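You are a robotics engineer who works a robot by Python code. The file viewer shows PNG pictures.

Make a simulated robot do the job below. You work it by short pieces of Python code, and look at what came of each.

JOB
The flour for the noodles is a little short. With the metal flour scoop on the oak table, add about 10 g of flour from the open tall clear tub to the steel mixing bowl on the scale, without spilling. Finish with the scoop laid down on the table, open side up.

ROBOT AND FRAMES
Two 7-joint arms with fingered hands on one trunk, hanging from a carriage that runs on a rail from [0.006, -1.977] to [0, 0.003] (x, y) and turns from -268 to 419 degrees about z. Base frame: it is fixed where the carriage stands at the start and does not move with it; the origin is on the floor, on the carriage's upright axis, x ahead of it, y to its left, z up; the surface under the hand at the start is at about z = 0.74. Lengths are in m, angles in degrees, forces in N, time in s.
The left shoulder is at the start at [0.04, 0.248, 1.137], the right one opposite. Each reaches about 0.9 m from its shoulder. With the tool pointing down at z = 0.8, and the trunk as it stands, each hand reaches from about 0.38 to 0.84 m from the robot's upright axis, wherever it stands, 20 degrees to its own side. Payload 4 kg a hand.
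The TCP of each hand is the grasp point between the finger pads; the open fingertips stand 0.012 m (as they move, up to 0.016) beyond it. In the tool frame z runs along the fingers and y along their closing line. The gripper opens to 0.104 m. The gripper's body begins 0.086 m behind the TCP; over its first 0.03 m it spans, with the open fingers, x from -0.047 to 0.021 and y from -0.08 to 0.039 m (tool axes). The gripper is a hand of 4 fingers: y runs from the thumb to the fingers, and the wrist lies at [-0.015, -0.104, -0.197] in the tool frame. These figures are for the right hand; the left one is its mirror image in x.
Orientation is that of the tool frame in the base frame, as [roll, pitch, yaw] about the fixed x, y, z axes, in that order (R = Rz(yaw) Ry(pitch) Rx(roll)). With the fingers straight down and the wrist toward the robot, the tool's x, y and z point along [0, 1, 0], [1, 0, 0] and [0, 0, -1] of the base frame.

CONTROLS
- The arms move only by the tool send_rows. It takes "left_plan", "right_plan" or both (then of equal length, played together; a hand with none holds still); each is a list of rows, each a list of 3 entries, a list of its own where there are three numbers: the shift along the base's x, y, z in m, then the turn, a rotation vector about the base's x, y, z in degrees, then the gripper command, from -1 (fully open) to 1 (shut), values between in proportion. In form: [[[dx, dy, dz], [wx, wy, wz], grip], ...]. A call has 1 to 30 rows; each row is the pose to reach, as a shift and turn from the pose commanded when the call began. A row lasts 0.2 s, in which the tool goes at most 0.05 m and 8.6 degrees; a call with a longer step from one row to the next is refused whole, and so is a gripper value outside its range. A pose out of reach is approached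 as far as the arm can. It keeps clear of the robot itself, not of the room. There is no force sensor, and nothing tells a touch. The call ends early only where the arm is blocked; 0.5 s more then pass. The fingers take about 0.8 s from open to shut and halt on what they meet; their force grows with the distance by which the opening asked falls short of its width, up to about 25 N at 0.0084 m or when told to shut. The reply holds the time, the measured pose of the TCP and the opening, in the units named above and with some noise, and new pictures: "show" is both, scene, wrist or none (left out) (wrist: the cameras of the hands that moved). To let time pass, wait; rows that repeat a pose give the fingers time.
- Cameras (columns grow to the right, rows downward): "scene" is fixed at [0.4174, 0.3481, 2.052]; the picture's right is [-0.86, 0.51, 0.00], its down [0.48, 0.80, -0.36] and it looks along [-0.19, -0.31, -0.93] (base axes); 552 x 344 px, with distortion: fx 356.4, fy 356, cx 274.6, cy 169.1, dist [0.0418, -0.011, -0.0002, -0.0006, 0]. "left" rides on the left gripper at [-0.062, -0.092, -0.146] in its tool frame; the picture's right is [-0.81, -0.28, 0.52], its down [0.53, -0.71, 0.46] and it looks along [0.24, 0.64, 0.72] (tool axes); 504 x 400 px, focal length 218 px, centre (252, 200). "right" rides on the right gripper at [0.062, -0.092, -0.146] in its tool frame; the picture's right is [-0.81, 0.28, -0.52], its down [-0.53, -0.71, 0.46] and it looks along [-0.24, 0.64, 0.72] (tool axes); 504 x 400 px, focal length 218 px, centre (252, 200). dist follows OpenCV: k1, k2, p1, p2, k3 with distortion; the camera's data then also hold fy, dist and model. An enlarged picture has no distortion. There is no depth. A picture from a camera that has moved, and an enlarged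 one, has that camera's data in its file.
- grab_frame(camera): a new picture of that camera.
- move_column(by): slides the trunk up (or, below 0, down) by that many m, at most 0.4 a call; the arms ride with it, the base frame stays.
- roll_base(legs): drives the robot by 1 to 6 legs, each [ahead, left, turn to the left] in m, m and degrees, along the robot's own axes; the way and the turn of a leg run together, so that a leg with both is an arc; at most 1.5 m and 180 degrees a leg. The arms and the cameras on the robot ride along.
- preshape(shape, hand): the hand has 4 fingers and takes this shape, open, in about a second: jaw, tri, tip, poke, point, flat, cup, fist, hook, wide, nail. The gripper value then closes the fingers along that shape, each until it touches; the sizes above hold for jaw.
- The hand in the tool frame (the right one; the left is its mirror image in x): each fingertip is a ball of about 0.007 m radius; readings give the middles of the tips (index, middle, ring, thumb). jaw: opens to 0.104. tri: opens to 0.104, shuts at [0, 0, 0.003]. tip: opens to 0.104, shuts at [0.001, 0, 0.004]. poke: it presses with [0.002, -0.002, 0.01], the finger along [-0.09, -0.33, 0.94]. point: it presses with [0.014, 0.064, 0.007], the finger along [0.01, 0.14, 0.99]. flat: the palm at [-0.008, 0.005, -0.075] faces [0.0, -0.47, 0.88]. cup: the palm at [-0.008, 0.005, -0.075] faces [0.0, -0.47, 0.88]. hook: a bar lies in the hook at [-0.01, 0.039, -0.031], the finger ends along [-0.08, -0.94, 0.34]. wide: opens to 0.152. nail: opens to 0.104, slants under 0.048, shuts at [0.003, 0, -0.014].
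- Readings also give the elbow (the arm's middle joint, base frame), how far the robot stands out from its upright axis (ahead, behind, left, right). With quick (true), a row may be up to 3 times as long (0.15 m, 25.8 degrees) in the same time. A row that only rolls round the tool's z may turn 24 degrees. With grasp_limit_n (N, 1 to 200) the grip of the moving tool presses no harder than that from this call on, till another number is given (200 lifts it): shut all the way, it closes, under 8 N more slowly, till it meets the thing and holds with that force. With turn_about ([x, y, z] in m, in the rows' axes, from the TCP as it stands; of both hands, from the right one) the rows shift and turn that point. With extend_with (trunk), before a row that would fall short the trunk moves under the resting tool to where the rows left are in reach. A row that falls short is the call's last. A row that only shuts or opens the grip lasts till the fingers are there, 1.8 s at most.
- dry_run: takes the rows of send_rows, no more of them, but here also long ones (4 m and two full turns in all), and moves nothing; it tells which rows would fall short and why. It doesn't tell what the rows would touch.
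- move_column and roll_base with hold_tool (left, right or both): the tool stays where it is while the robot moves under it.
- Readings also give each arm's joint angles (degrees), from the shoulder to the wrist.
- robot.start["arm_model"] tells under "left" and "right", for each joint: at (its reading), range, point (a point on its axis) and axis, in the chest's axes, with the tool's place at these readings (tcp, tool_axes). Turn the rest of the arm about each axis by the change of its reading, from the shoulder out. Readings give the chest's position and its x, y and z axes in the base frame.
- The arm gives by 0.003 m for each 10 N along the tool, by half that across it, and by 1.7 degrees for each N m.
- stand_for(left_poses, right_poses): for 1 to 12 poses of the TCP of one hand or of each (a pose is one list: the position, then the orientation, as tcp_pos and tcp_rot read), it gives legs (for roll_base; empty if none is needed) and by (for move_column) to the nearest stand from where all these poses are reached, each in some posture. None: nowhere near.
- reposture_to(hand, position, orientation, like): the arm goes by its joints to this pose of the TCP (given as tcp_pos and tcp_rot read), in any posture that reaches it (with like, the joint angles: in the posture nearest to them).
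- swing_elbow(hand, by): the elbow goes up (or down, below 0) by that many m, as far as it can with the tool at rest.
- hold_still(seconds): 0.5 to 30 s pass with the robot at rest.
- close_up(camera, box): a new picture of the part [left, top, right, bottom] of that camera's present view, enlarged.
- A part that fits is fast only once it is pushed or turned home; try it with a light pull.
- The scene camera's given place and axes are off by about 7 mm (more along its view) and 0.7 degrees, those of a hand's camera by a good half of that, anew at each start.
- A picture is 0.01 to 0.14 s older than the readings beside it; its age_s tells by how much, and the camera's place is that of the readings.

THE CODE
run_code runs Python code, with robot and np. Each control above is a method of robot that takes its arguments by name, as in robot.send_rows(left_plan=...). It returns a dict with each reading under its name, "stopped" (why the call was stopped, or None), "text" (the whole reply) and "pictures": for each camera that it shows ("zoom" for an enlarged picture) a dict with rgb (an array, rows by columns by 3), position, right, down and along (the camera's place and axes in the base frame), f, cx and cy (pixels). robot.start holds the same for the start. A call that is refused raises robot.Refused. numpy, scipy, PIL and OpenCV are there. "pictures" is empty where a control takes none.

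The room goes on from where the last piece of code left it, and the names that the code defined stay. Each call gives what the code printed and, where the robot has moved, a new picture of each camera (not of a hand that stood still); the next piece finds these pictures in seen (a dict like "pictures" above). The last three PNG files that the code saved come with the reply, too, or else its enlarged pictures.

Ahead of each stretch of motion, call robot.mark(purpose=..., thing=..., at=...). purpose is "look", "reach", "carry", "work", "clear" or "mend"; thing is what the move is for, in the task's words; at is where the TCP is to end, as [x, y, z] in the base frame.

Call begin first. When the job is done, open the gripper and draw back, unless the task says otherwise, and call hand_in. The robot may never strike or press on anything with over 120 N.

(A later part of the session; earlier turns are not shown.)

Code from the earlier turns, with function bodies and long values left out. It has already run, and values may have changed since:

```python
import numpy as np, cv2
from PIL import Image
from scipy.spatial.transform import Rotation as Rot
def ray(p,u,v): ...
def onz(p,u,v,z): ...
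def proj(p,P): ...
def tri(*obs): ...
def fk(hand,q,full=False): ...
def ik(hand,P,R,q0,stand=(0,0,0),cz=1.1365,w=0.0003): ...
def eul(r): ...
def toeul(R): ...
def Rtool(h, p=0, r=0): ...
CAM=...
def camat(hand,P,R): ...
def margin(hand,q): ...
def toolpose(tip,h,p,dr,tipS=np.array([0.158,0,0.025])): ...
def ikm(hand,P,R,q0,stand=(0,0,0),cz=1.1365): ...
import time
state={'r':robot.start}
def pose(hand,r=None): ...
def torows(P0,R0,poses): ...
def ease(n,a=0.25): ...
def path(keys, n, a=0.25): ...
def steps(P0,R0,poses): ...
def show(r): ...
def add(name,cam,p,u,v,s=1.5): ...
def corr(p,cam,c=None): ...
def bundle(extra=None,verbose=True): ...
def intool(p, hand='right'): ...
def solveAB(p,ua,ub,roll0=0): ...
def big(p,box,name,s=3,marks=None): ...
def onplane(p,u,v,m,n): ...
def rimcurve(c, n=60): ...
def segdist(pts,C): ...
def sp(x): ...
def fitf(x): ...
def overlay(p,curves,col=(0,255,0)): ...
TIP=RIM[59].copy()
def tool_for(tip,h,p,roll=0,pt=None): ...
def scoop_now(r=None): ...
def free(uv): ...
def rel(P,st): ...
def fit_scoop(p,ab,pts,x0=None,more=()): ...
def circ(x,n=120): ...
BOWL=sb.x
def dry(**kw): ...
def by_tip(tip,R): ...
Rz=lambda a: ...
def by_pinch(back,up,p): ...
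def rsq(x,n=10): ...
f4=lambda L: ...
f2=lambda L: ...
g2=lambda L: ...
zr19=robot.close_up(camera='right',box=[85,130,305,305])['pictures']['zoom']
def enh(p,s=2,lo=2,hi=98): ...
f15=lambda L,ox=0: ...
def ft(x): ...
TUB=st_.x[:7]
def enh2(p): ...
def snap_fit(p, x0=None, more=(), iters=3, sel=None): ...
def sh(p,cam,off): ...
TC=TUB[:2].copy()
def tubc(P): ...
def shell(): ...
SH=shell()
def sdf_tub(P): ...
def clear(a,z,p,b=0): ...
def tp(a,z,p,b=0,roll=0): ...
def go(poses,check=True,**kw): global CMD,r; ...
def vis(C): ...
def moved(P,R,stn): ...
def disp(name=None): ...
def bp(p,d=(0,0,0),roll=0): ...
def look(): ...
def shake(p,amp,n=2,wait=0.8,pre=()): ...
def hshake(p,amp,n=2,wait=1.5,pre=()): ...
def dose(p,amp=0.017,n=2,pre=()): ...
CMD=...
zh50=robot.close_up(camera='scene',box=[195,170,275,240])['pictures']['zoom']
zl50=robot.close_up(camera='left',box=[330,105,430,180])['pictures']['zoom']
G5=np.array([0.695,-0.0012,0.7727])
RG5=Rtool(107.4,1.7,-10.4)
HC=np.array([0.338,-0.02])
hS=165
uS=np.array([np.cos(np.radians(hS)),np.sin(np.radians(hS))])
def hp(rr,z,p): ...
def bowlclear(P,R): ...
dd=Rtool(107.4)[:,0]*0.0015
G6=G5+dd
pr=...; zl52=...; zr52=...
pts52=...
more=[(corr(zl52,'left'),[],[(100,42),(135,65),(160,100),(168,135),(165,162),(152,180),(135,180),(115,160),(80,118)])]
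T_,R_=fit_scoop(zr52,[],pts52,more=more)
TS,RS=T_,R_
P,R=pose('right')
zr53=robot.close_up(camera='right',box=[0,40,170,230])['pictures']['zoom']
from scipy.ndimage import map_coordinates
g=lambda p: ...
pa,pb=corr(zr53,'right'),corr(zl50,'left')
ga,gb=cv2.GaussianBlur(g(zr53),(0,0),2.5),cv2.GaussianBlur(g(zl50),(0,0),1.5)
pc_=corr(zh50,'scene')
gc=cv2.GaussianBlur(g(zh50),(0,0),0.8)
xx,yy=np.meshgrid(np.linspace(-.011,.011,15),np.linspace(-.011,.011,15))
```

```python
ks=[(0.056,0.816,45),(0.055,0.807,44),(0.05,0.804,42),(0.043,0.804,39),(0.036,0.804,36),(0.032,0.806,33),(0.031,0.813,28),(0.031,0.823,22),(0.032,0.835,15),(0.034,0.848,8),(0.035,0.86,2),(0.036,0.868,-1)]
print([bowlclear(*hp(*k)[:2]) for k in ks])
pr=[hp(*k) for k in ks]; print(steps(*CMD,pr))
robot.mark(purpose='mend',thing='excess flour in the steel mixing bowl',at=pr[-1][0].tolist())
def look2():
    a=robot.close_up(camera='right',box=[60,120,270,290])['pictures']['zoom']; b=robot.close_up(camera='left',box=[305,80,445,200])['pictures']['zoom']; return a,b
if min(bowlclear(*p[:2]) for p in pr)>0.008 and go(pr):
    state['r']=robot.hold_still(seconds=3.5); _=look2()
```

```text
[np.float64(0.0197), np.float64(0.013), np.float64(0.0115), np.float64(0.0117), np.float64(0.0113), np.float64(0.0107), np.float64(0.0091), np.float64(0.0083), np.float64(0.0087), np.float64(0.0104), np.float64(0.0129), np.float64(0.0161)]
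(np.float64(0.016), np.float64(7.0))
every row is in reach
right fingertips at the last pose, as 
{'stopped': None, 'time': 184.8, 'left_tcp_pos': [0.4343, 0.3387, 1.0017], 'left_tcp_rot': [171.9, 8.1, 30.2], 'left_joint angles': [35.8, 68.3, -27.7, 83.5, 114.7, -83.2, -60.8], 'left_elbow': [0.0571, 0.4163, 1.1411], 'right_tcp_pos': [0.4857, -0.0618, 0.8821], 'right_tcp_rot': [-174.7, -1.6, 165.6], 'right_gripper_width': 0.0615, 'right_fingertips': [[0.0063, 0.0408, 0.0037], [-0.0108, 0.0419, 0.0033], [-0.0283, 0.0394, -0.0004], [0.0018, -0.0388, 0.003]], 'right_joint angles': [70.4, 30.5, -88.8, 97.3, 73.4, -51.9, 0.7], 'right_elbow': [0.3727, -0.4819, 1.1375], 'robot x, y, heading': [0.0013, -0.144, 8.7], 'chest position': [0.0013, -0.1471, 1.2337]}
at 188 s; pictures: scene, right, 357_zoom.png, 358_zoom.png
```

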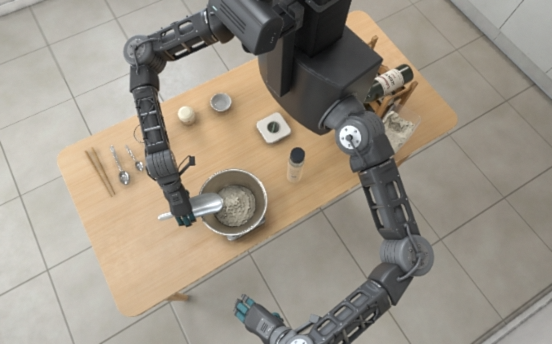

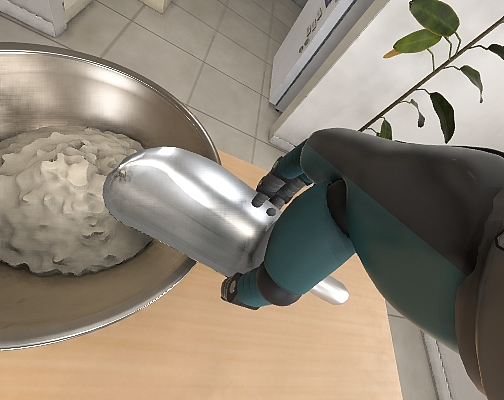

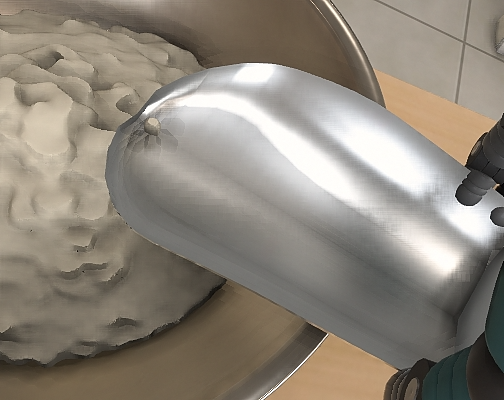

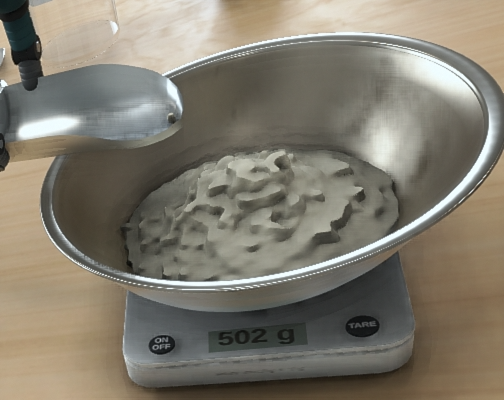

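```python
ks=[(0.052,0.805,48),(0.049,0.797,48),(0.042,0.795,46),(0.034,0.795,43),(0.027,0.795,40),(0.022,0.796,37)]
print([bowlclear(*hp(*k)[:2]) for k in ks])
pr=path([(*CMD,1),hp(0.046,0.845,28),hp(0.054,0.818,46)],8,0.15)+[hp(*k) for k in ks]; print(steps(*CMD,pr))
if min(bowlclear(*p[:2]) for p in pr)>0.008 and go(pr):
    _=look2()
```

```text
[np.float64(0.0187), np.float64(0.0157), np.float64(0.0164), np.float64(0.017), np.float64(0.0166), np.float64(0.0152)]
(np.float64(0.012), np.float64(6.69))
every row is in reach
right fingertips at the last pose, as 
{'stopped': None, 'time': 191.5, 'left_tcp_pos': [0.4345, 0.3387, 1.0019], 'left_tcp_rot': [171.9, 8.1, 30.2], 'left_joint angles': [35.8, 68.4, -27.7, 83.5, 114.7, -83.2, -60.8], 'left_elbow': [0.0585, 0.4114, 1.1401], 'right_tcp_pos': [0.4385, -0.0479, 0.8782], 'right_tcp_rot': [-174.4, 35.9, 165.3], 'right_gripper_width': 0.0607, 'right_fingertips': [[0.0061, 0.0409, 0.0044], [-0.0102, 0.0418, 0.0032], [-0.0273, 0.0379, 0.0004], [-0.0011, -0.0378, 0.0027]], 'right_joint angles': [70.9, 23.0, -102.6, 116.4, 18.0, -72.5, 31.9], 'right_elbow': [0.3779, -0.4416, 1.125], 'robot x, y, heading': [0.0013, -0.144, 8.7], 'chest position': [0.0001, -0.1483, 1.2339]}
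at 192 s; pictures: scene, right, 362_zoom.png, 363_zoom.png
```

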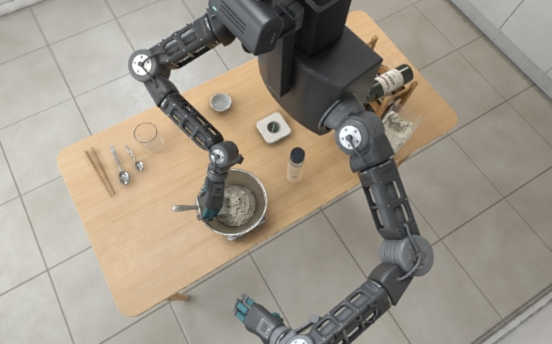

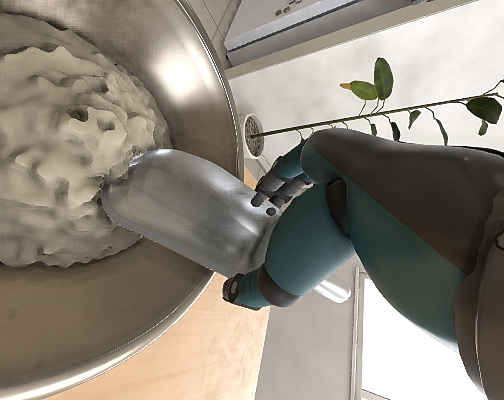

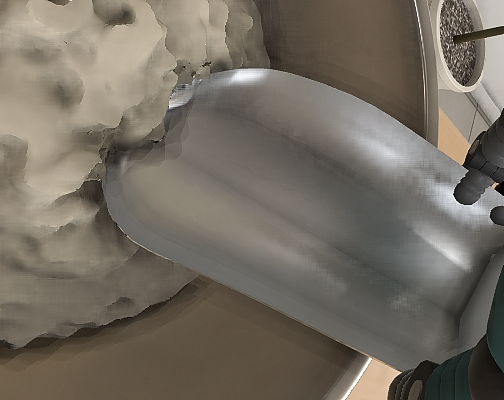

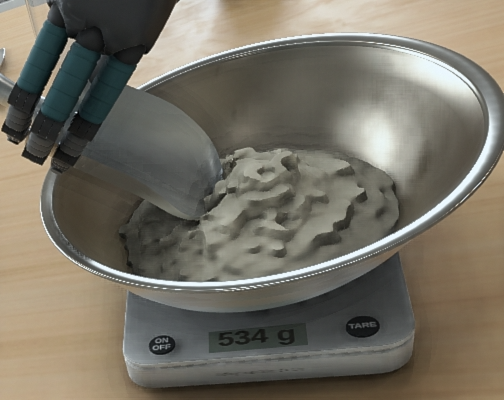

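```python
ks=[(0.018,0.798,34),(0.016,0.803,30),(0.015,0.811,25),(0.015,0.821,19),(0.016,0.833,13),(0.018,0.846,7),(0.02,0.858,2),(0.022,0.868,-2)]
print([bowlclear(*hp(*k)[:2]) for k in ks])
pr=[hp(*k) for k in ks]; print(steps(*CMD,pr))
if min(bowlclear(*p[:2]) for p in pr)>0.007 and go(pr):
    state['r']=robot.hold_still(seconds=4); _=look2()
```

```text
[np.float64(0.0134), np.float64(0.011), np.float64(0.0094), np.float64(0.0073), np.float64(0.0071), np.float64(0.0089), np.float64(0.0116), np.float64(0.0142)]
(np.float64(0.0062), np.float64(6.0))
every row is in reach
right fingertips at the last pose, as 
{'stopped': None, 'time': 196.2, 'left_tcp_pos': [0.4342, 0.3386, 1.0016], 'left_tcp_rot': [171.9, 8.1, 30.2], 'left_joint angles': [35.7, 68.3, -27.7, 83.5, 114.7, -83.1, -60.9], 'left_elbow': [0.0574, 0.4123, 1.1426], 'right_tcp_pos': [0.4704, -0.0568, 0.8798], 'right_tcp_rot': [-174.5, -3.0, 165.7], 'right_gripper_width': 0.0608, 'right_fingertips': [[0.0061, 0.0409, 0.0044], [-0.0092, 0.0409, 0.0029], [-0.028, 0.0383, 0.0018], [-0.0003, -0.0387, 0.0033]], 'right_joint angles': [72.0, 30.4, -91.5, 98.7, 74.2, -50.4, 2.9], 'right_elbow': [0.3764, -0.4811, 1.1428], 'robot x, y, heading': [0.0013, -0.144, 8.7], 'chest position': [-0.0003, -0.1463, 1.2347]}
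at 200 s; pictures: scene, right, 368_zoom.png, 369_zoom.png
```

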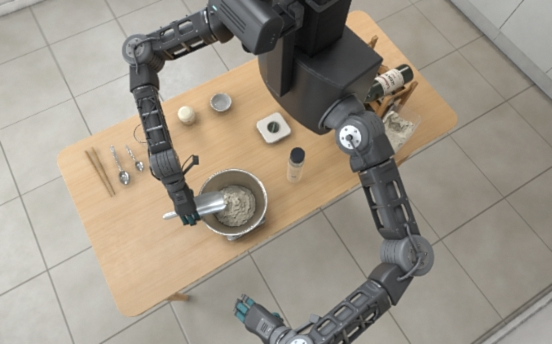

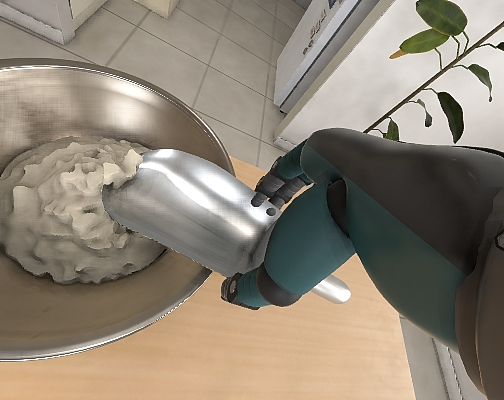

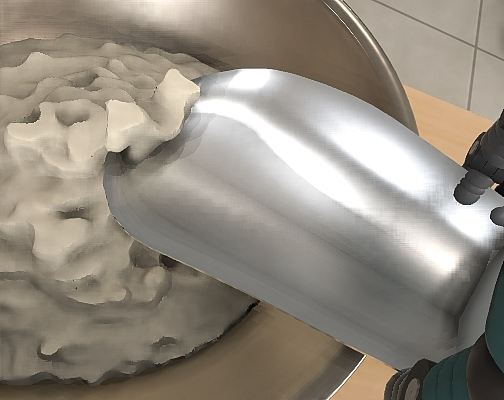

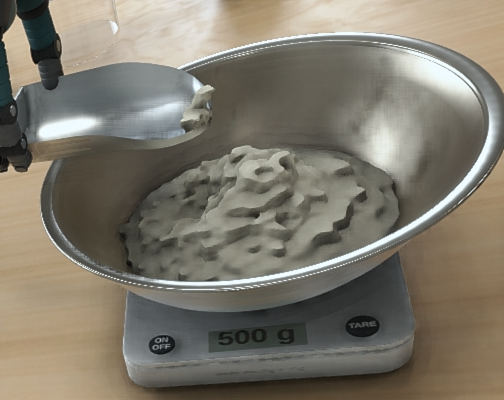

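```python
res=[]
for y0,hds in ((-0.144,(115,130,145)),(-0.35,(110,125,140)),(-0.49,(110,128))):
  for hd in hds:
    for dh in (125,145,165):
        hh=hd+dh; q=np.array([72,30,-91,98,74,-50,3.]); out=[]
        for p,z in ((-20,1.10),(30,1.05),(70,1.04),(90,1.04),(108,1.04)):
            P,R=tool_for(np.r_[TC,z],hh,p); q,e,er,pts=ikm('right',P,R,q,stand=(0,y0,hd),cz=1.375); out.append(round(margin('right',q)) if e<0.002 else -1)
        cam=P+R@CAM['right']['pos']
        print(y0,hd,hh,out,'cam',cam.round(2),'wrist',pts[5].round(2),'elbow',pts[3].round(2))
```

```text
-0.144 115 240 [21, 20, -1, -1, -1] cam [-0.29 -0.13  1.04] wrist [-0.26 -0.19  1.09] elbow [ 0.06 -0.04  1.09]
-0.144 115 260 [36, 25, -1, -1, 6] cam [-0.22 -0.13  1.04] wrist [-0.23 -0.2   1.1 ] elbow [ 0.09 -0.05  1.07]
-0.144 115 280 [39, 27, 5, 20, 22] cam [-0.16 -0.1   1.04] wrist [-0.14 -0.17  1.1 ] elbow [0.17 0.   1.05]
-0.144 130 255 [19, 16, -1, -1, -1] cam [-0.24 -0.13  1.04] wrist [-0.2  -0.11  1.23] elbow [-0.13  0.17  1.44]
-0.144 130 275 [35, 16, 3, -1, -1] cam [-0.17 -0.11  1.04] wrist [-0.14 -0.1   1.2 ] elbow [-0.13  0.17  1.42]
-0.144 130 295 [50, 19, 11, 17, 28] cam [-0.12 -0.07  1.04] wrist [-0.08 -0.13  1.1 ] elbow [0.17 0.11 1.06]
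-0.144 145 270 [18, 5, 4, -1, -1] cam [-0.19 -0.12  1.04] wrist [-0.18 -0.12  1.23] elbow [-0.19  0.11  1.49]
-0.144 145 290 [32, 7, 7, -1, -1] cam [-0.13 -0.08  1.04] wrist [-0.11 -0.09  1.22] elbow [-0.19  0.11  1.49]
-0.144 145 310 [47, 10, -1, 5, 15] cam [-0.09 -0.02  1.04] wrist [-0.04 -0.08  1.1 ] elbow [0.16 0.22 1.08]
-0.35 110 235 [53, 34, 5, -1, -1] cam [-0.31 -0.13  1.04] wrist [-0.32 -0.19  1.1 ] elbow [ 0.02 -0.11  1.15]
-0.35 110 255 [42, 39, 16, 17, 14] cam [-0.24 -0.13  1.04] wrist [-0.25 -0.2   1.1 ] elbow [ 0.09 -0.12  1.1 ]
-0.35 110 275 [22, 39, 32, 32, 31] cam [-0.17 -0.11  1.04] wrist [-0.16 -0.18  1.1 ] elbow [ 0.17 -0.05  1.11]
-0.35 125 250 [51, 32, 15, 2, -1] cam [-0.25 -0.13  1.04] wrist [-0.26 -0.18  1.14] elbow [-0.1  -0.02  1.42]
-0.35 125 270 [51, 34, 18, 28, 35] cam [-0.19 -0.12  1.04] wrist [-0.18 -0.19  1.1 ] elbow [ 0.15 -0.06  1.07]
-0.35 125 290 [37, 39, 17, 17, 24] cam [-0.13 -0.08  1.04] wrist [-0.1  -0.15  1.1 ] elbow [0.2  0.04 1.13]
-0.35 140 265 [49, 20, 9, 23, 33] cam [-0.2  -0.12  1.04] wrist [-0.2 -0.2  1.1] elbow [ 0.13 -0.08  1.05]
-0.35 140 285 [47, 24, 7, 10, 20] cam [-0.14 -0.09  1.04] wrist [-0.12 -0.16  1.1 ] elbow [0.18 0.04 1.1 ]
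-0.35 140 305 [35, 29, 4, 4, 12] cam [-0.1  -0.04  1.04] wrist [-0.05 -0.09  1.1 ] elbow [0.22 0.12 1.19]
-0.49 110 235 [41, 36, 17, 9, 1] cam [-0.31 -0.13  1.04] wrist [-0.34 -0.19  1.1 ] elbow [-0.   -0.21  1.2 ]
-0.49 110 255 [-1, 37, 30, 25, 21] cam [-0.24 -0.13  1.04] wrist [-0.25 -0.2   1.1 ] elbow [ 0.1  -0.16  1.15]
-0.49 110 275 [-1, 35, 41, 39, 37] cam [-0.17 -0.11  1.04] wrist [-0.16 -0.18  1.1 ] elbow [ 0.18 -0.11  1.18]
-0.49 128 253 [51, 47, 21, 14, 28] cam [-0.24 -0.13  1.04] wrist [-0.26 -0.2   1.1 ] elbow [ 0.09 -0.14  1.11]
-0.49 128 273 [-1, 54, 31, 30, 36] cam [-0.18 -0.11  1.04] wrist [-0.17 -0.18  1.1 ] elbow [ 0.16 -0.07  1.15]
-0.49 128 293 [-1, 61, 28, 24, 29] cam [-0.12 -0.07  1.04] wrist [-0.09 -0.14  1.1 ] elbow [ 0.25 -0.06  1.18]
at 200 s; pictures: none, as the robot has not moved
```

```python
STD=(0.001,-0.33,116.0); stc=state['r']['robot x, y, heading']; hD=270
Pd_,Rd_=tool_for(np.r_[TC+[0,0.01],1.105],hD,-22)
back=Rz(stc[2]-STD[2]); P1=np.array([stc[0],stc[1],0])+back@(Pd_-np.array([STD[0],STD[1],0]))-[0,0,0.14]; R1=back@Rd_
print(P1,toeul(R1),'lip',P1+R1@(TS+RS@TIP))
pr=path([(*CMD,1),hp(0.025,0.92,-18),hp(0.03,0.955,-34),(P1,R1,1)],12,0.25); print(steps(*CMD,pr),min(bowlclear(*p[:2]) for p in pr))
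robot.mark(purpose='carry',thing='excess flour back to the tub',at=Pd_.tolist())
if go(pr):
    zr60=robot.close_up(camera='right',box=[85,130,305,305])['pictures']['zoom']
    d3=robot.close_up(camera='left',box=[305,80,445,200])['pictures']['zoom']
```

```text
[ 0.5751 -0.044   0.9377] [-174.7249  -22.9241  163.2156] lip [ 0.4667 -0.0095  0.965 ]
(np.float64(0.036), np.float64(5.36)) 0.0174
every row is in reach
right fingertips at the last pose, as 
{'stopped': None, 'time': 203.0, 'left_tcp_pos': [0.4344, 0.3388, 1.0018], 'left_tcp_rot': [171.9, 8.1, 30.2], 'left_joint angles': [35.7, 68.3, -27.7, 83.5, 114.7, -83.1, -60.9], 'left_elbow': [0.0574, 0.4123, 1.1426], 'right_tcp_pos': [0.5743, -0.0454, 0.9368], 'right_tcp_rot': [-174.6, -23.0, 163.1], 'right_gripper_width': 0.0616, 'right_fingertips': [[0.0061, 0.0409, 0.0044], [-0.0092, 0.0409, 0.0029], [-0.0286, 0.0368, 0.0003], [0.0015, -0.0374, 0.0031]], 'right_joint angles': [73.4, 16.5, -79.0, 58.5, 107.2, -67.0, -25.0], 'right_elbow': [0.3915, -0.403, 1.149], 'robot x, y, heading': [0.0013, -0.144, 8.7], 'chest position': [-0.0002, -0.1462, 1.2346]}
at 203 s; pictures: scene, right, 373_zoom.png, 374_zoom.png
```

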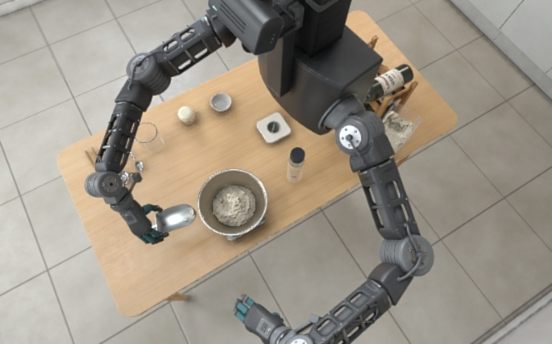

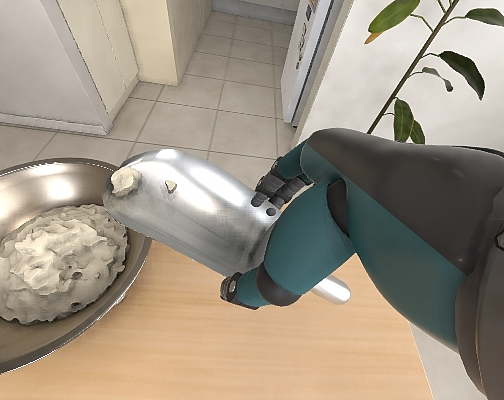

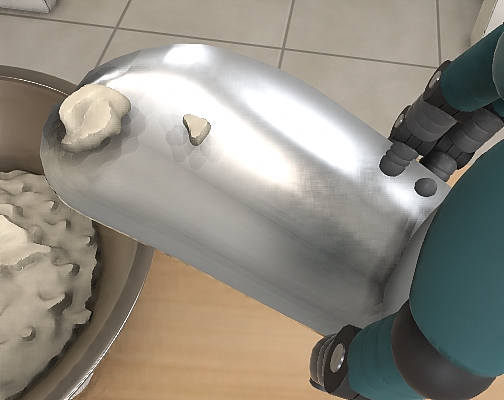

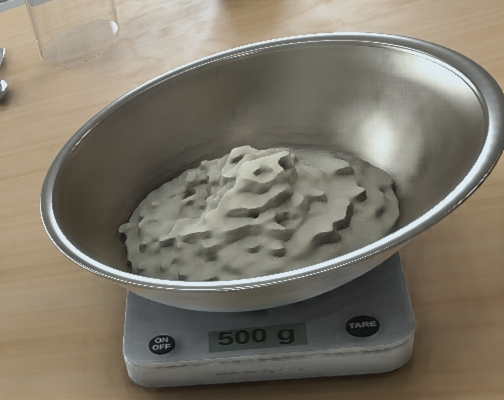

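```python
def leg_to(stc,y1,h1):
    dth=np.radians(h1-stc[2]); k=np.sin(dth/2)/(dth/2); dy=y1-stc[1]
    phi=np.arctan2(k*np.sin(dth/2),1-k*np.cos(dth/2)); v=dy/np.sin(phi); a=phi-np.radians(stc[2])
    return [round(float(v*np.cos(a)),4),round(float(v*np.sin(a)),4),round(float(h1-stc[2]),2)]
print(leg_to((0,-0.4883,127.9),-0.14,7.9)); leg=leg_to(stc,STD[1],STD[2]); print(leg)
r=robot.move_column(by=0.14); state['r']=r
r=robot.roll_base(legs=[leg]); show(r); CMD=pose('right')
o,Rs=scoop_now(); print('lip',o+Rs@TIP)
zr61=robot.close_up(camera='right',box=[0,100,305,345])['pictures']['zoom']
Image.fromarray(overlay(corr(zr61,'right'),[rsq(TUB)])).save('a.png')
```

```text
[0.45, 0.0111, -120.0]
[-0.1582, -0.164, 107.3]
{'stopped': None, 'time': 210.7, 'left_tcp_pos': [-0.5938, -0.0646, 1.1418], 'left_tcp_rot': [172.0, 8.1, 138.1], 'left_joint angles': [36.0, 68.3, -28.0, 83.4, 114.8, -83.1, -60.9], 'left_elbow': [-0.548, -0.4472, 1.2824], 'right_tcp_pos': [-0.2706, 0.1869, 1.0767], 'right_tcp_rot': [-174.6, -22.8, -89.1], 'right_gripper_width': 0.0616, 'right_fingertips': [[0.0061, 0.0409, 0.0044], [-0.0117, 0.0405, 0.0021], [-0.0286, 0.0368, 0.0003], [-0.0002, -0.0396, 0.0023]], 'right_joint angles': [74.1, 16.5, -80.1, 58.5, 108.2, -66.5, -25.1], 'right_elbow': [0.1278, 0.1187, 1.2916], 'robot x, y, heading': [-0.003, -0.3292, 116.3], 'chest position': [0.0008, -0.3315, 1.3738]}
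lip [-0.2705  0.0731  1.1038]
at 211 s; pictures: scene, right, left, a.png
```

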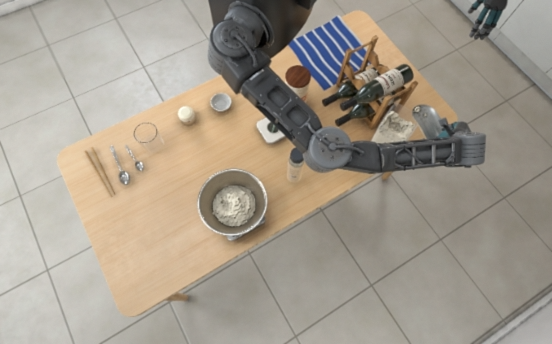

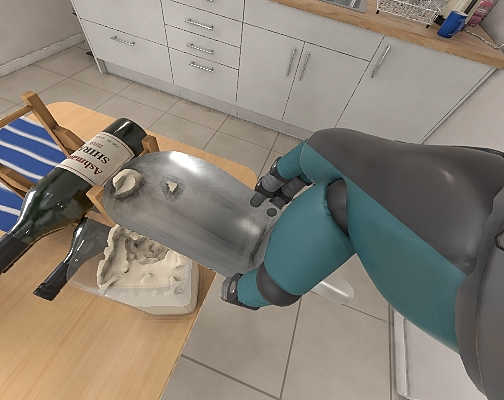

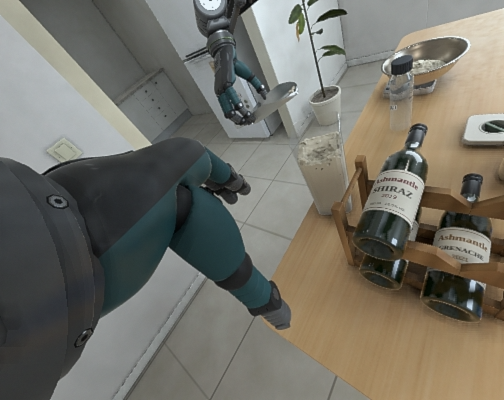

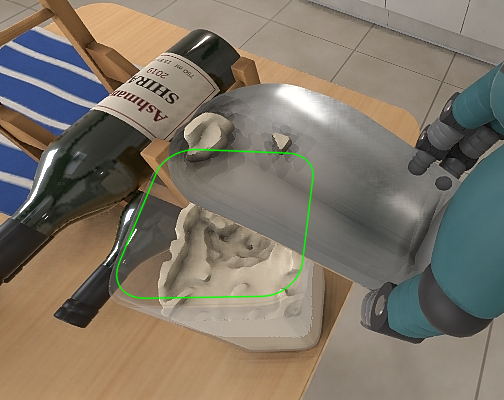

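```python
Ls,Ss,Rr_=corr(seen['left'],'left'),corr(seen['scene'],'scene'),corr(seen['right'],'right')
print('base',tri((Ls,378,243),(Ss,406,73),(Rr_,130,131))); print('neck',tri((Ls,420,129),(Ss,344,106)))
TD_=TC+[0.005,0.003]
def dp(p,z=1.035,d=0): return (*tool_for(np.r_[TD_[0],TD_[1]-d,z],hD,p),1)
pr=path([(*CMD,1),dp(15,1.055),dp(45,1.035),dp(80,1.035),dp(108,1.04)],21,0.15)
for i in range(3): pr+=[dp(108,1.04,0.018),dp(108,1.04,-0.018)]
pr.append(dp(108,1.04)); print(steps(*CMD,pr))
print('lowest scoop',min((((SH@RS.T+TS)@R.T+P)[:,2]).min() for P,R,g in pr),'lowest cam',min((P+R@CAM['right']['pos'])[2] for P,R,g in pr))
dry(right_plan=torows(*CMD,pr))
```

```text
base (array([-0.4544, -0.1041,  0.932 ]), [0.0057, 0.0122, 0.0082])
neck (array([-0.171 , -0.1048,  0.9245]), [0.007, 0.007])
(np.float64(0.036), np.float64(7.04))
lowest scoop 1.0328530728459655 lowest cam 1.0407937244648717
every row is in reach
right fingertips at the last pose, as
at 211 s; pictures: scene
```

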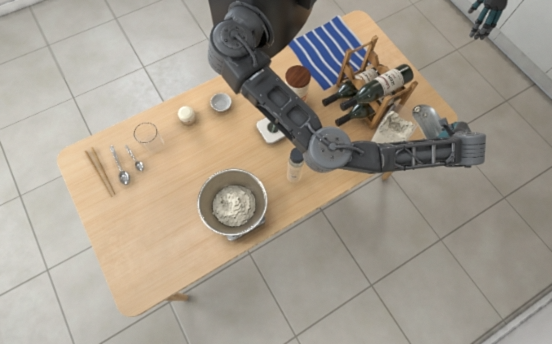

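```python
TD_=TC+[0.005,0.006]
pr=path([(*CMD,1),dp(15,1.05),dp(45,1.026),dp(80,1.024),dp(108,1.032)],21,0.15)
for i in range(3): pr+=[dp(108,1.032,0.018),dp(108,1.032,-0.018)]
pr.append(dp(108,1.032))
robot.mark(purpose='work',thing='excess flour back to the tub',at=pr[-1][0].tolist())
if go(pr):
    time.sleep(0.5)
    zr62=robot.close_up(camera='right',box=[40,100,305,305])['pictures']['zoom']
    zl62=robot.close_up(camera='left',box=[260,60,400,220])['pictures']['zoom']
```

```text
every row is in reach
right fingertips at the last pose, as 
{'stopped': None, 'time': 216.7, 'left_tcp_pos': [-0.5934, -0.0647, 1.1416], 'left_tcp_rot': [172.0, 8.1, 138.1], 'left_joint angles': [35.9, 68.3, -28.0, 83.4, 114.8, -83.1, -61.0], 'left_elbow': [-0.548, -0.4472, 1.2824], 'right_tcp_pos': [-0.2593, 0.0176, 1.138], 'right_tcp_rot': [3.5, 73.1, 87.9], 'right_gripper_width': 0.0614, 'right_fingertips': [[0.0074, 0.0414, 0.0039], [-0.01, 0.0414, 0.0024], [-0.0273, 0.0372, -0.0003], [0.0008, -0.038, 0.0031]], 'right_joint angles': [44.6, 6.3, -101.7, 102.1, -61.5, -96.7, -7.3], 'right_elbow': [0.1113, 0.019, 1.1382], 'robot x, y, heading': [-0.0029, -0.3292, 116.3], 'chest position': [0.0008, -0.3316, 1.3733]}
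at 217 s; pictures: scene, right, 384_zoom.png, 385_zoom.png
```

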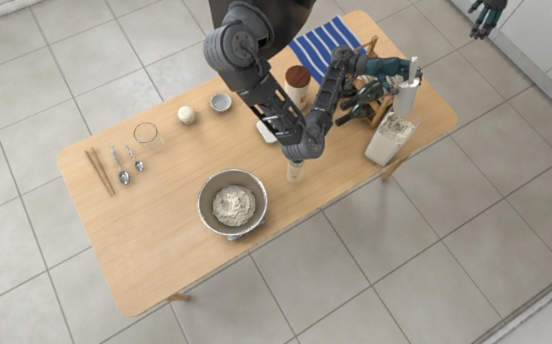

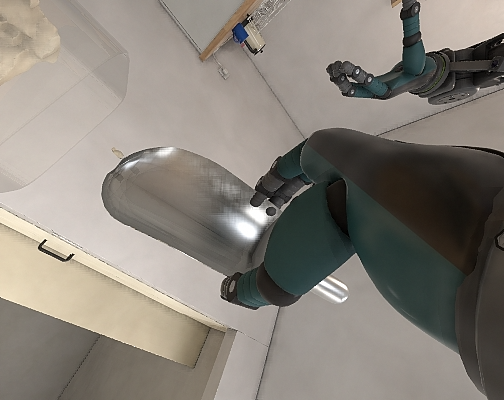

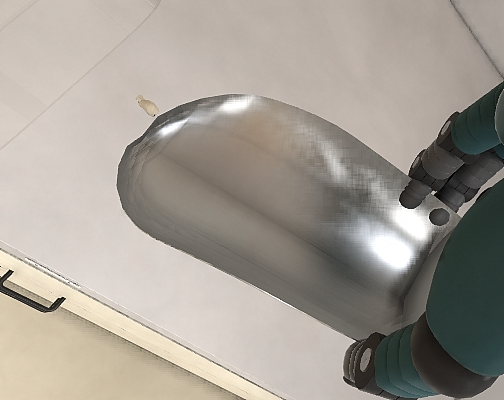

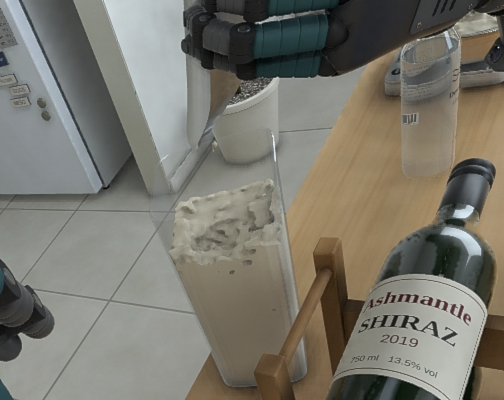

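```python
pr=path([(*CMD,1),dp(70,1.035),dp(30,1.055),(*tool_for([TD_[0],TD_[1],1.085],hD-8,-6),1)],18,0.15); print(steps(*CMD,pr))
robot.mark(purpose='carry',thing='metal flour scoop',at=[0.694,-0.002,0.772])
if go(pr):
    zr63=robot.close_up(camera='right',box=[0,100,305,345])['pictures']['zoom']
    leg=leg_to(state['r']['robot x, y, heading'],-0.144,8.7); print(leg)
    r=robot.roll_base(legs=[leg]); state['r']=r
    r=robot.move_column(by=-0.14); show(r); CMD=pose('right')
    zr64=robot.close_up(camera='right',box=[85,130,305,305])['pictures']['zoom']
    d4=robot.close_up(camera='left',box=[305,80,445,200])['pictures']['zoom']
```

```text
(np.float64(0.0151), np.float64(7.27))
every row is in reach
right fingertips at the last pose, as 
{'stopped': None, 'time': 220.9, 'left_tcp_pos': [-0.5936, -0.0649, 1.1417], 'left_tcp_rot': [172.0, 8.1, 138.1], 'left_joint angles': [35.9, 68.3, -28.0, 83.4, 114.7, -83.1, -61.0], 'left_elbow': [-0.548, -0.4472, 1.2824], 'right_tcp_pos': [-0.2438, 0.1844, 1.0899], 'right_tcp_rot': [-174.7, -6.9, -97.3], 'right_gripper_width': 0.0614, 'right_fingertips': [[0.0074, 0.0414, 0.0039], [-0.01, 0.0414, 0.0024], [-0.0273, 0.0372, -0.0003], [-0.0004, -0.0381, 0.0027]], 'right_joint angles': [45.8, 11.5, -37.1, 84.3, 51.6, -85.7, -12.9], 'right_elbow': [0.1357, 0.0608, 1.1651], 'robot x, y, heading': [-0.0029, -0.3292, 116.3], 'chest position': [0.0006, -0.3318, 1.3732]}
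[0.2243, 0.0358, -107.6]
{'stopped': None, 'time': 228.6, 'left_tcp_pos': [0.4281, 0.3446, 1.001], 'left_tcp_rot': [172.1, 8.0, 31.0], 'left_joint angles': [35.9, 68.5, -28.3, 83.5, 115.0, -82.8, -61.1], 'left_elbow': [0.0499, 0.4138, 1.1458], 'right_tcp_pos': [0.5654, -0.0631, 0.951], 'right_tcp_rot': [-174.5, -7.1, 155.5], 'right_gripper_width': 0.061, 'right_fingertips': [[0.0059, 0.0408, 0.0041], [-0.01, 0.0414, 0.0024], [-0.0282, 0.0378, 0.0003], [0.0014, -0.0383, 0.0023]], 'right_joint angles': [46.0, 11.6, -37.2, 83.9, 51.9, -85.8, -12.8], 'right_elbow': [0.3311, -0.3873, 1.027], 'robot x, y, heading': [-0.0009, -0.1451, 9.4], 'chest position': [0.0005, -0.1447, 1.2367]}
at 229 s; pictures: scene, right, left, 389_zoom.png, 392_zoom.png, 393_zoom.png
```

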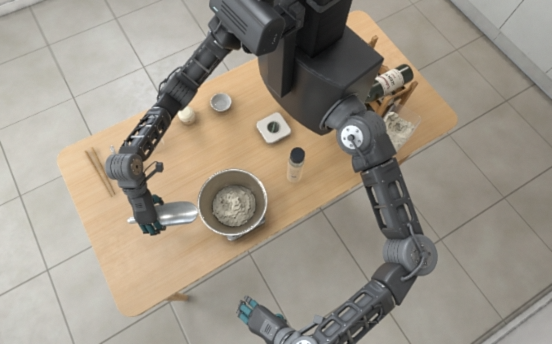

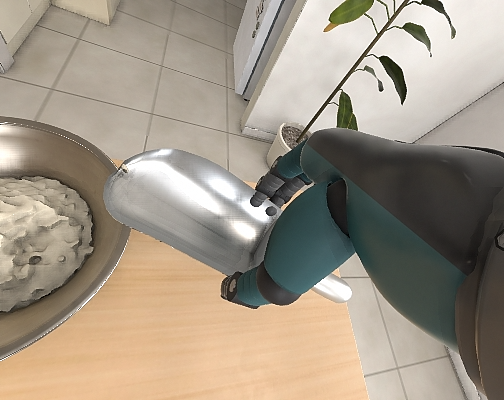

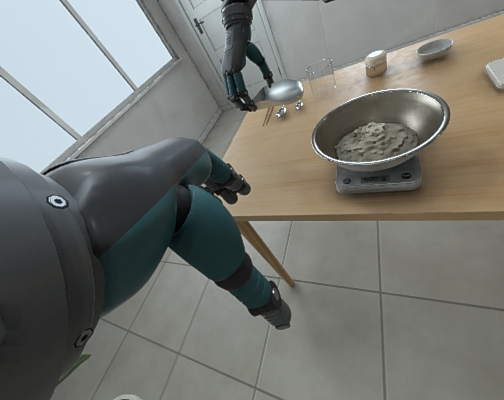

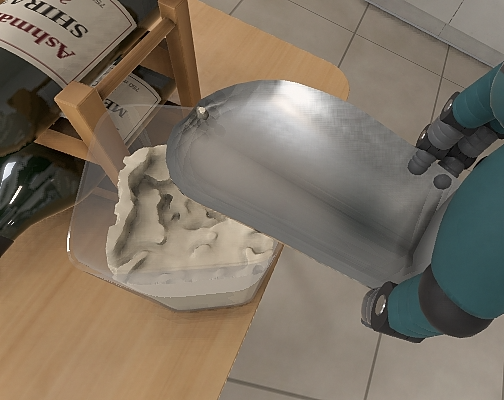

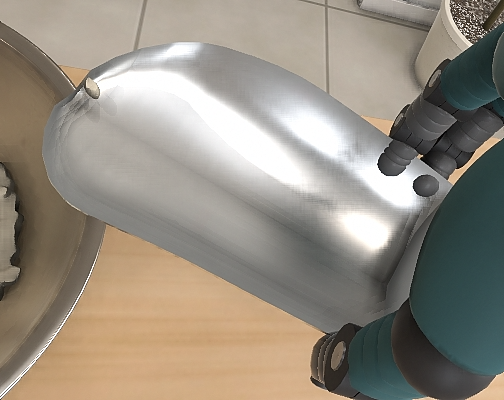

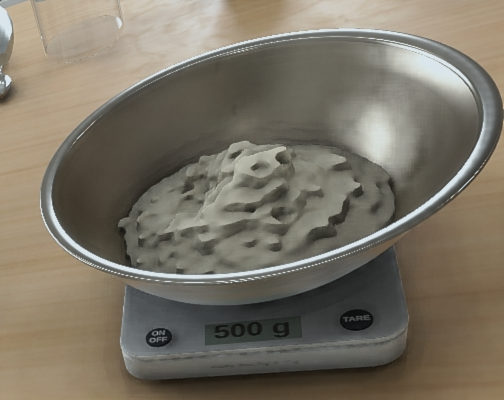

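```python
Pd=np.array([0.694,-0.003,0.7722]); Rd=Rtool(107.5,2.2,-10.2)
pr=path([(*CMD,1),(Pd+[-0.012,-0.005,0.05],Rtool(111,1.5,-9),1),(Pd,Rd,1)],14,0.4); print(steps(*CMD,pr),min(bowlclear(*p[:2]) for p in pr))
robot.mark(purpose='carry',thing='metal flour scoop',at=Pd.tolist())
if go(pr):
    zr65=robot.close_up(camera='right',box=[85,130,305,305])['pictures']['zoom']
    if r['stopped'] is None and abs(r['right_tcp_pos'][2]-Pd[2])<0.004:
        Pe=Pd+np.array([-0.06,-0.09,0.2]); Re=Rtool(100,0,-5)
        pr=[(Pd,Rd,g) for g in (-0.3,-0.6,-1)]+[(Pd-Rd[:,2]*0.002,Rd,-1)]+path([(Pd-Rd[:,2]*0.002,Rd,-1),(Pd-Rd[:,2]*0.05,Rd,-1),(Pe,Re,-1)],9,0.35)
        robot.mark(purpose='clear',thing='metal flour scoop',at=Pe.tolist())
        go(pr); time.sleep(1.0)
        za=robot.close_up(camera='left',box=[300,80,470,215])['pictures']['zoom']
        zb_=robot.close_up(camera='scene',box=[60,130,300,325])['pictures']['zoom']
        zc=robot.close_up(camera='right',box=[30,130,250,305])['pictures']['zoom']
```

```text
(np.float64(0.0258), np.float64(6.03)) 0.0903
every row is in reach
right fingertips at the last pose, as 
{'stopped': None, 'time': 231.9, 'left_tcp_pos': [0.4282, 0.3444, 1.0005], 'left_tcp_rot': [172.1, 8.0, 31.0], 'left_joint angles': [35.9, 68.5, -28.3, 83.5, 115.0, -82.8, -61.1], 'left_elbow': [0.0483, 0.4168, 1.1416], 'right_tcp_pos': [0.6957, -0.0029, 0.7713], 'right_tcp_rot': [169.7, 2.1, 107.3], 'right_gripper_width': 0.0609, 'right_fingertips': [[0.0059, 0.0408, 0.0041], [-0.01, 0.0414, 0.0024], [-0.0282, 0.0378, 0.0003], [0.0011, -0.0374, 0.003]], 'right_joint angles': [50.0, -4.2, -59.0, 41.0, 3.8, -42.3, 49.3], 'right_elbow': [0.3259, -0.2927, 1.0391], 'robot x, y, heading': [-0.0009, -0.1451, 9.4], 'chest position': [0.0002, -0.144, 1.2363]}
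every row is in reach
right fingertips at the last pose, as 
{'stopped': None, 'time': 235.9, 'left_tcp_pos': [0.4296, 0.3456, 1.0014], 'left_tcp_rot': [172.1, 8.0, 31.0], 'left_joint angles': [36.0, 68.5, -28.3, 83.5, 115.0, -82.9, -61.0], 'left_elbow': [0.0483, 0.4168, 1.1416], 'right_tcp_pos': [0.6357, -0.0916, 0.9724], 'right_tcp_rot': [174.9, -0.1, 100.1], 'right_gripper_width': 0.1017, 'right_fingertips': [[0.0067, 0.0595, 0.0037], [-0.0106, 0.0583, 0.0042], [-0.027, 0.0606, 0.0003], [0.0, -0.0594, 0.0013]], 'right_joint angles': [50.9, 17.6, -51.1, 92.3, 18.3, -84.0, 48.7], 'right_elbow': [0.3456, -0.4174, 1.0467], 'robot x, y, heading': [-0.0009, -0.1451, 9.4], 'chest position': [0.0002, -0.1439, 1.236]}
at 236 s; pictures: scene, right, 400_zoom.png, 401_zoom.png, 402_zoom.png
```

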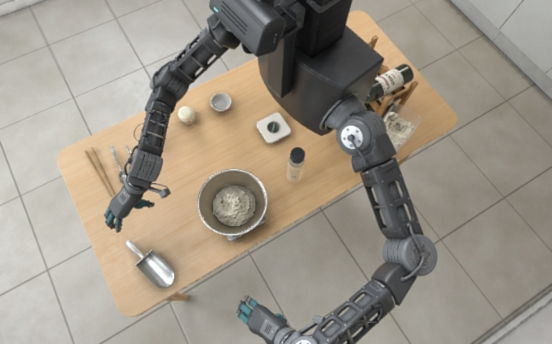

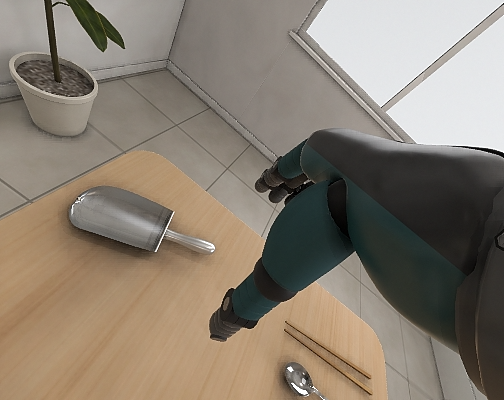

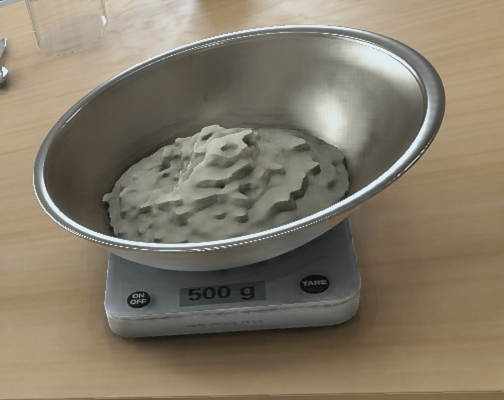

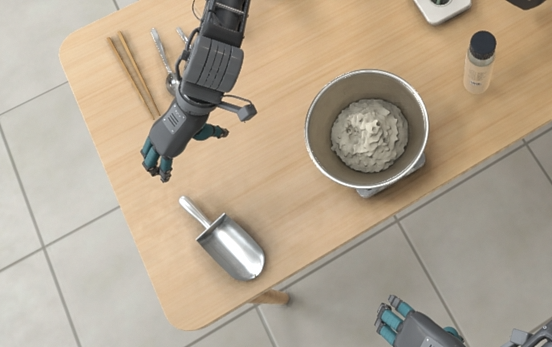

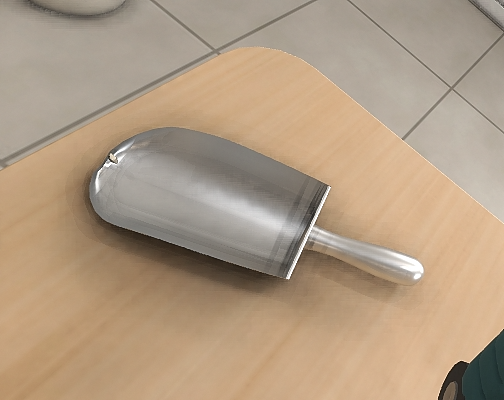

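Request:
hand_in()

```text
Handed in.
```

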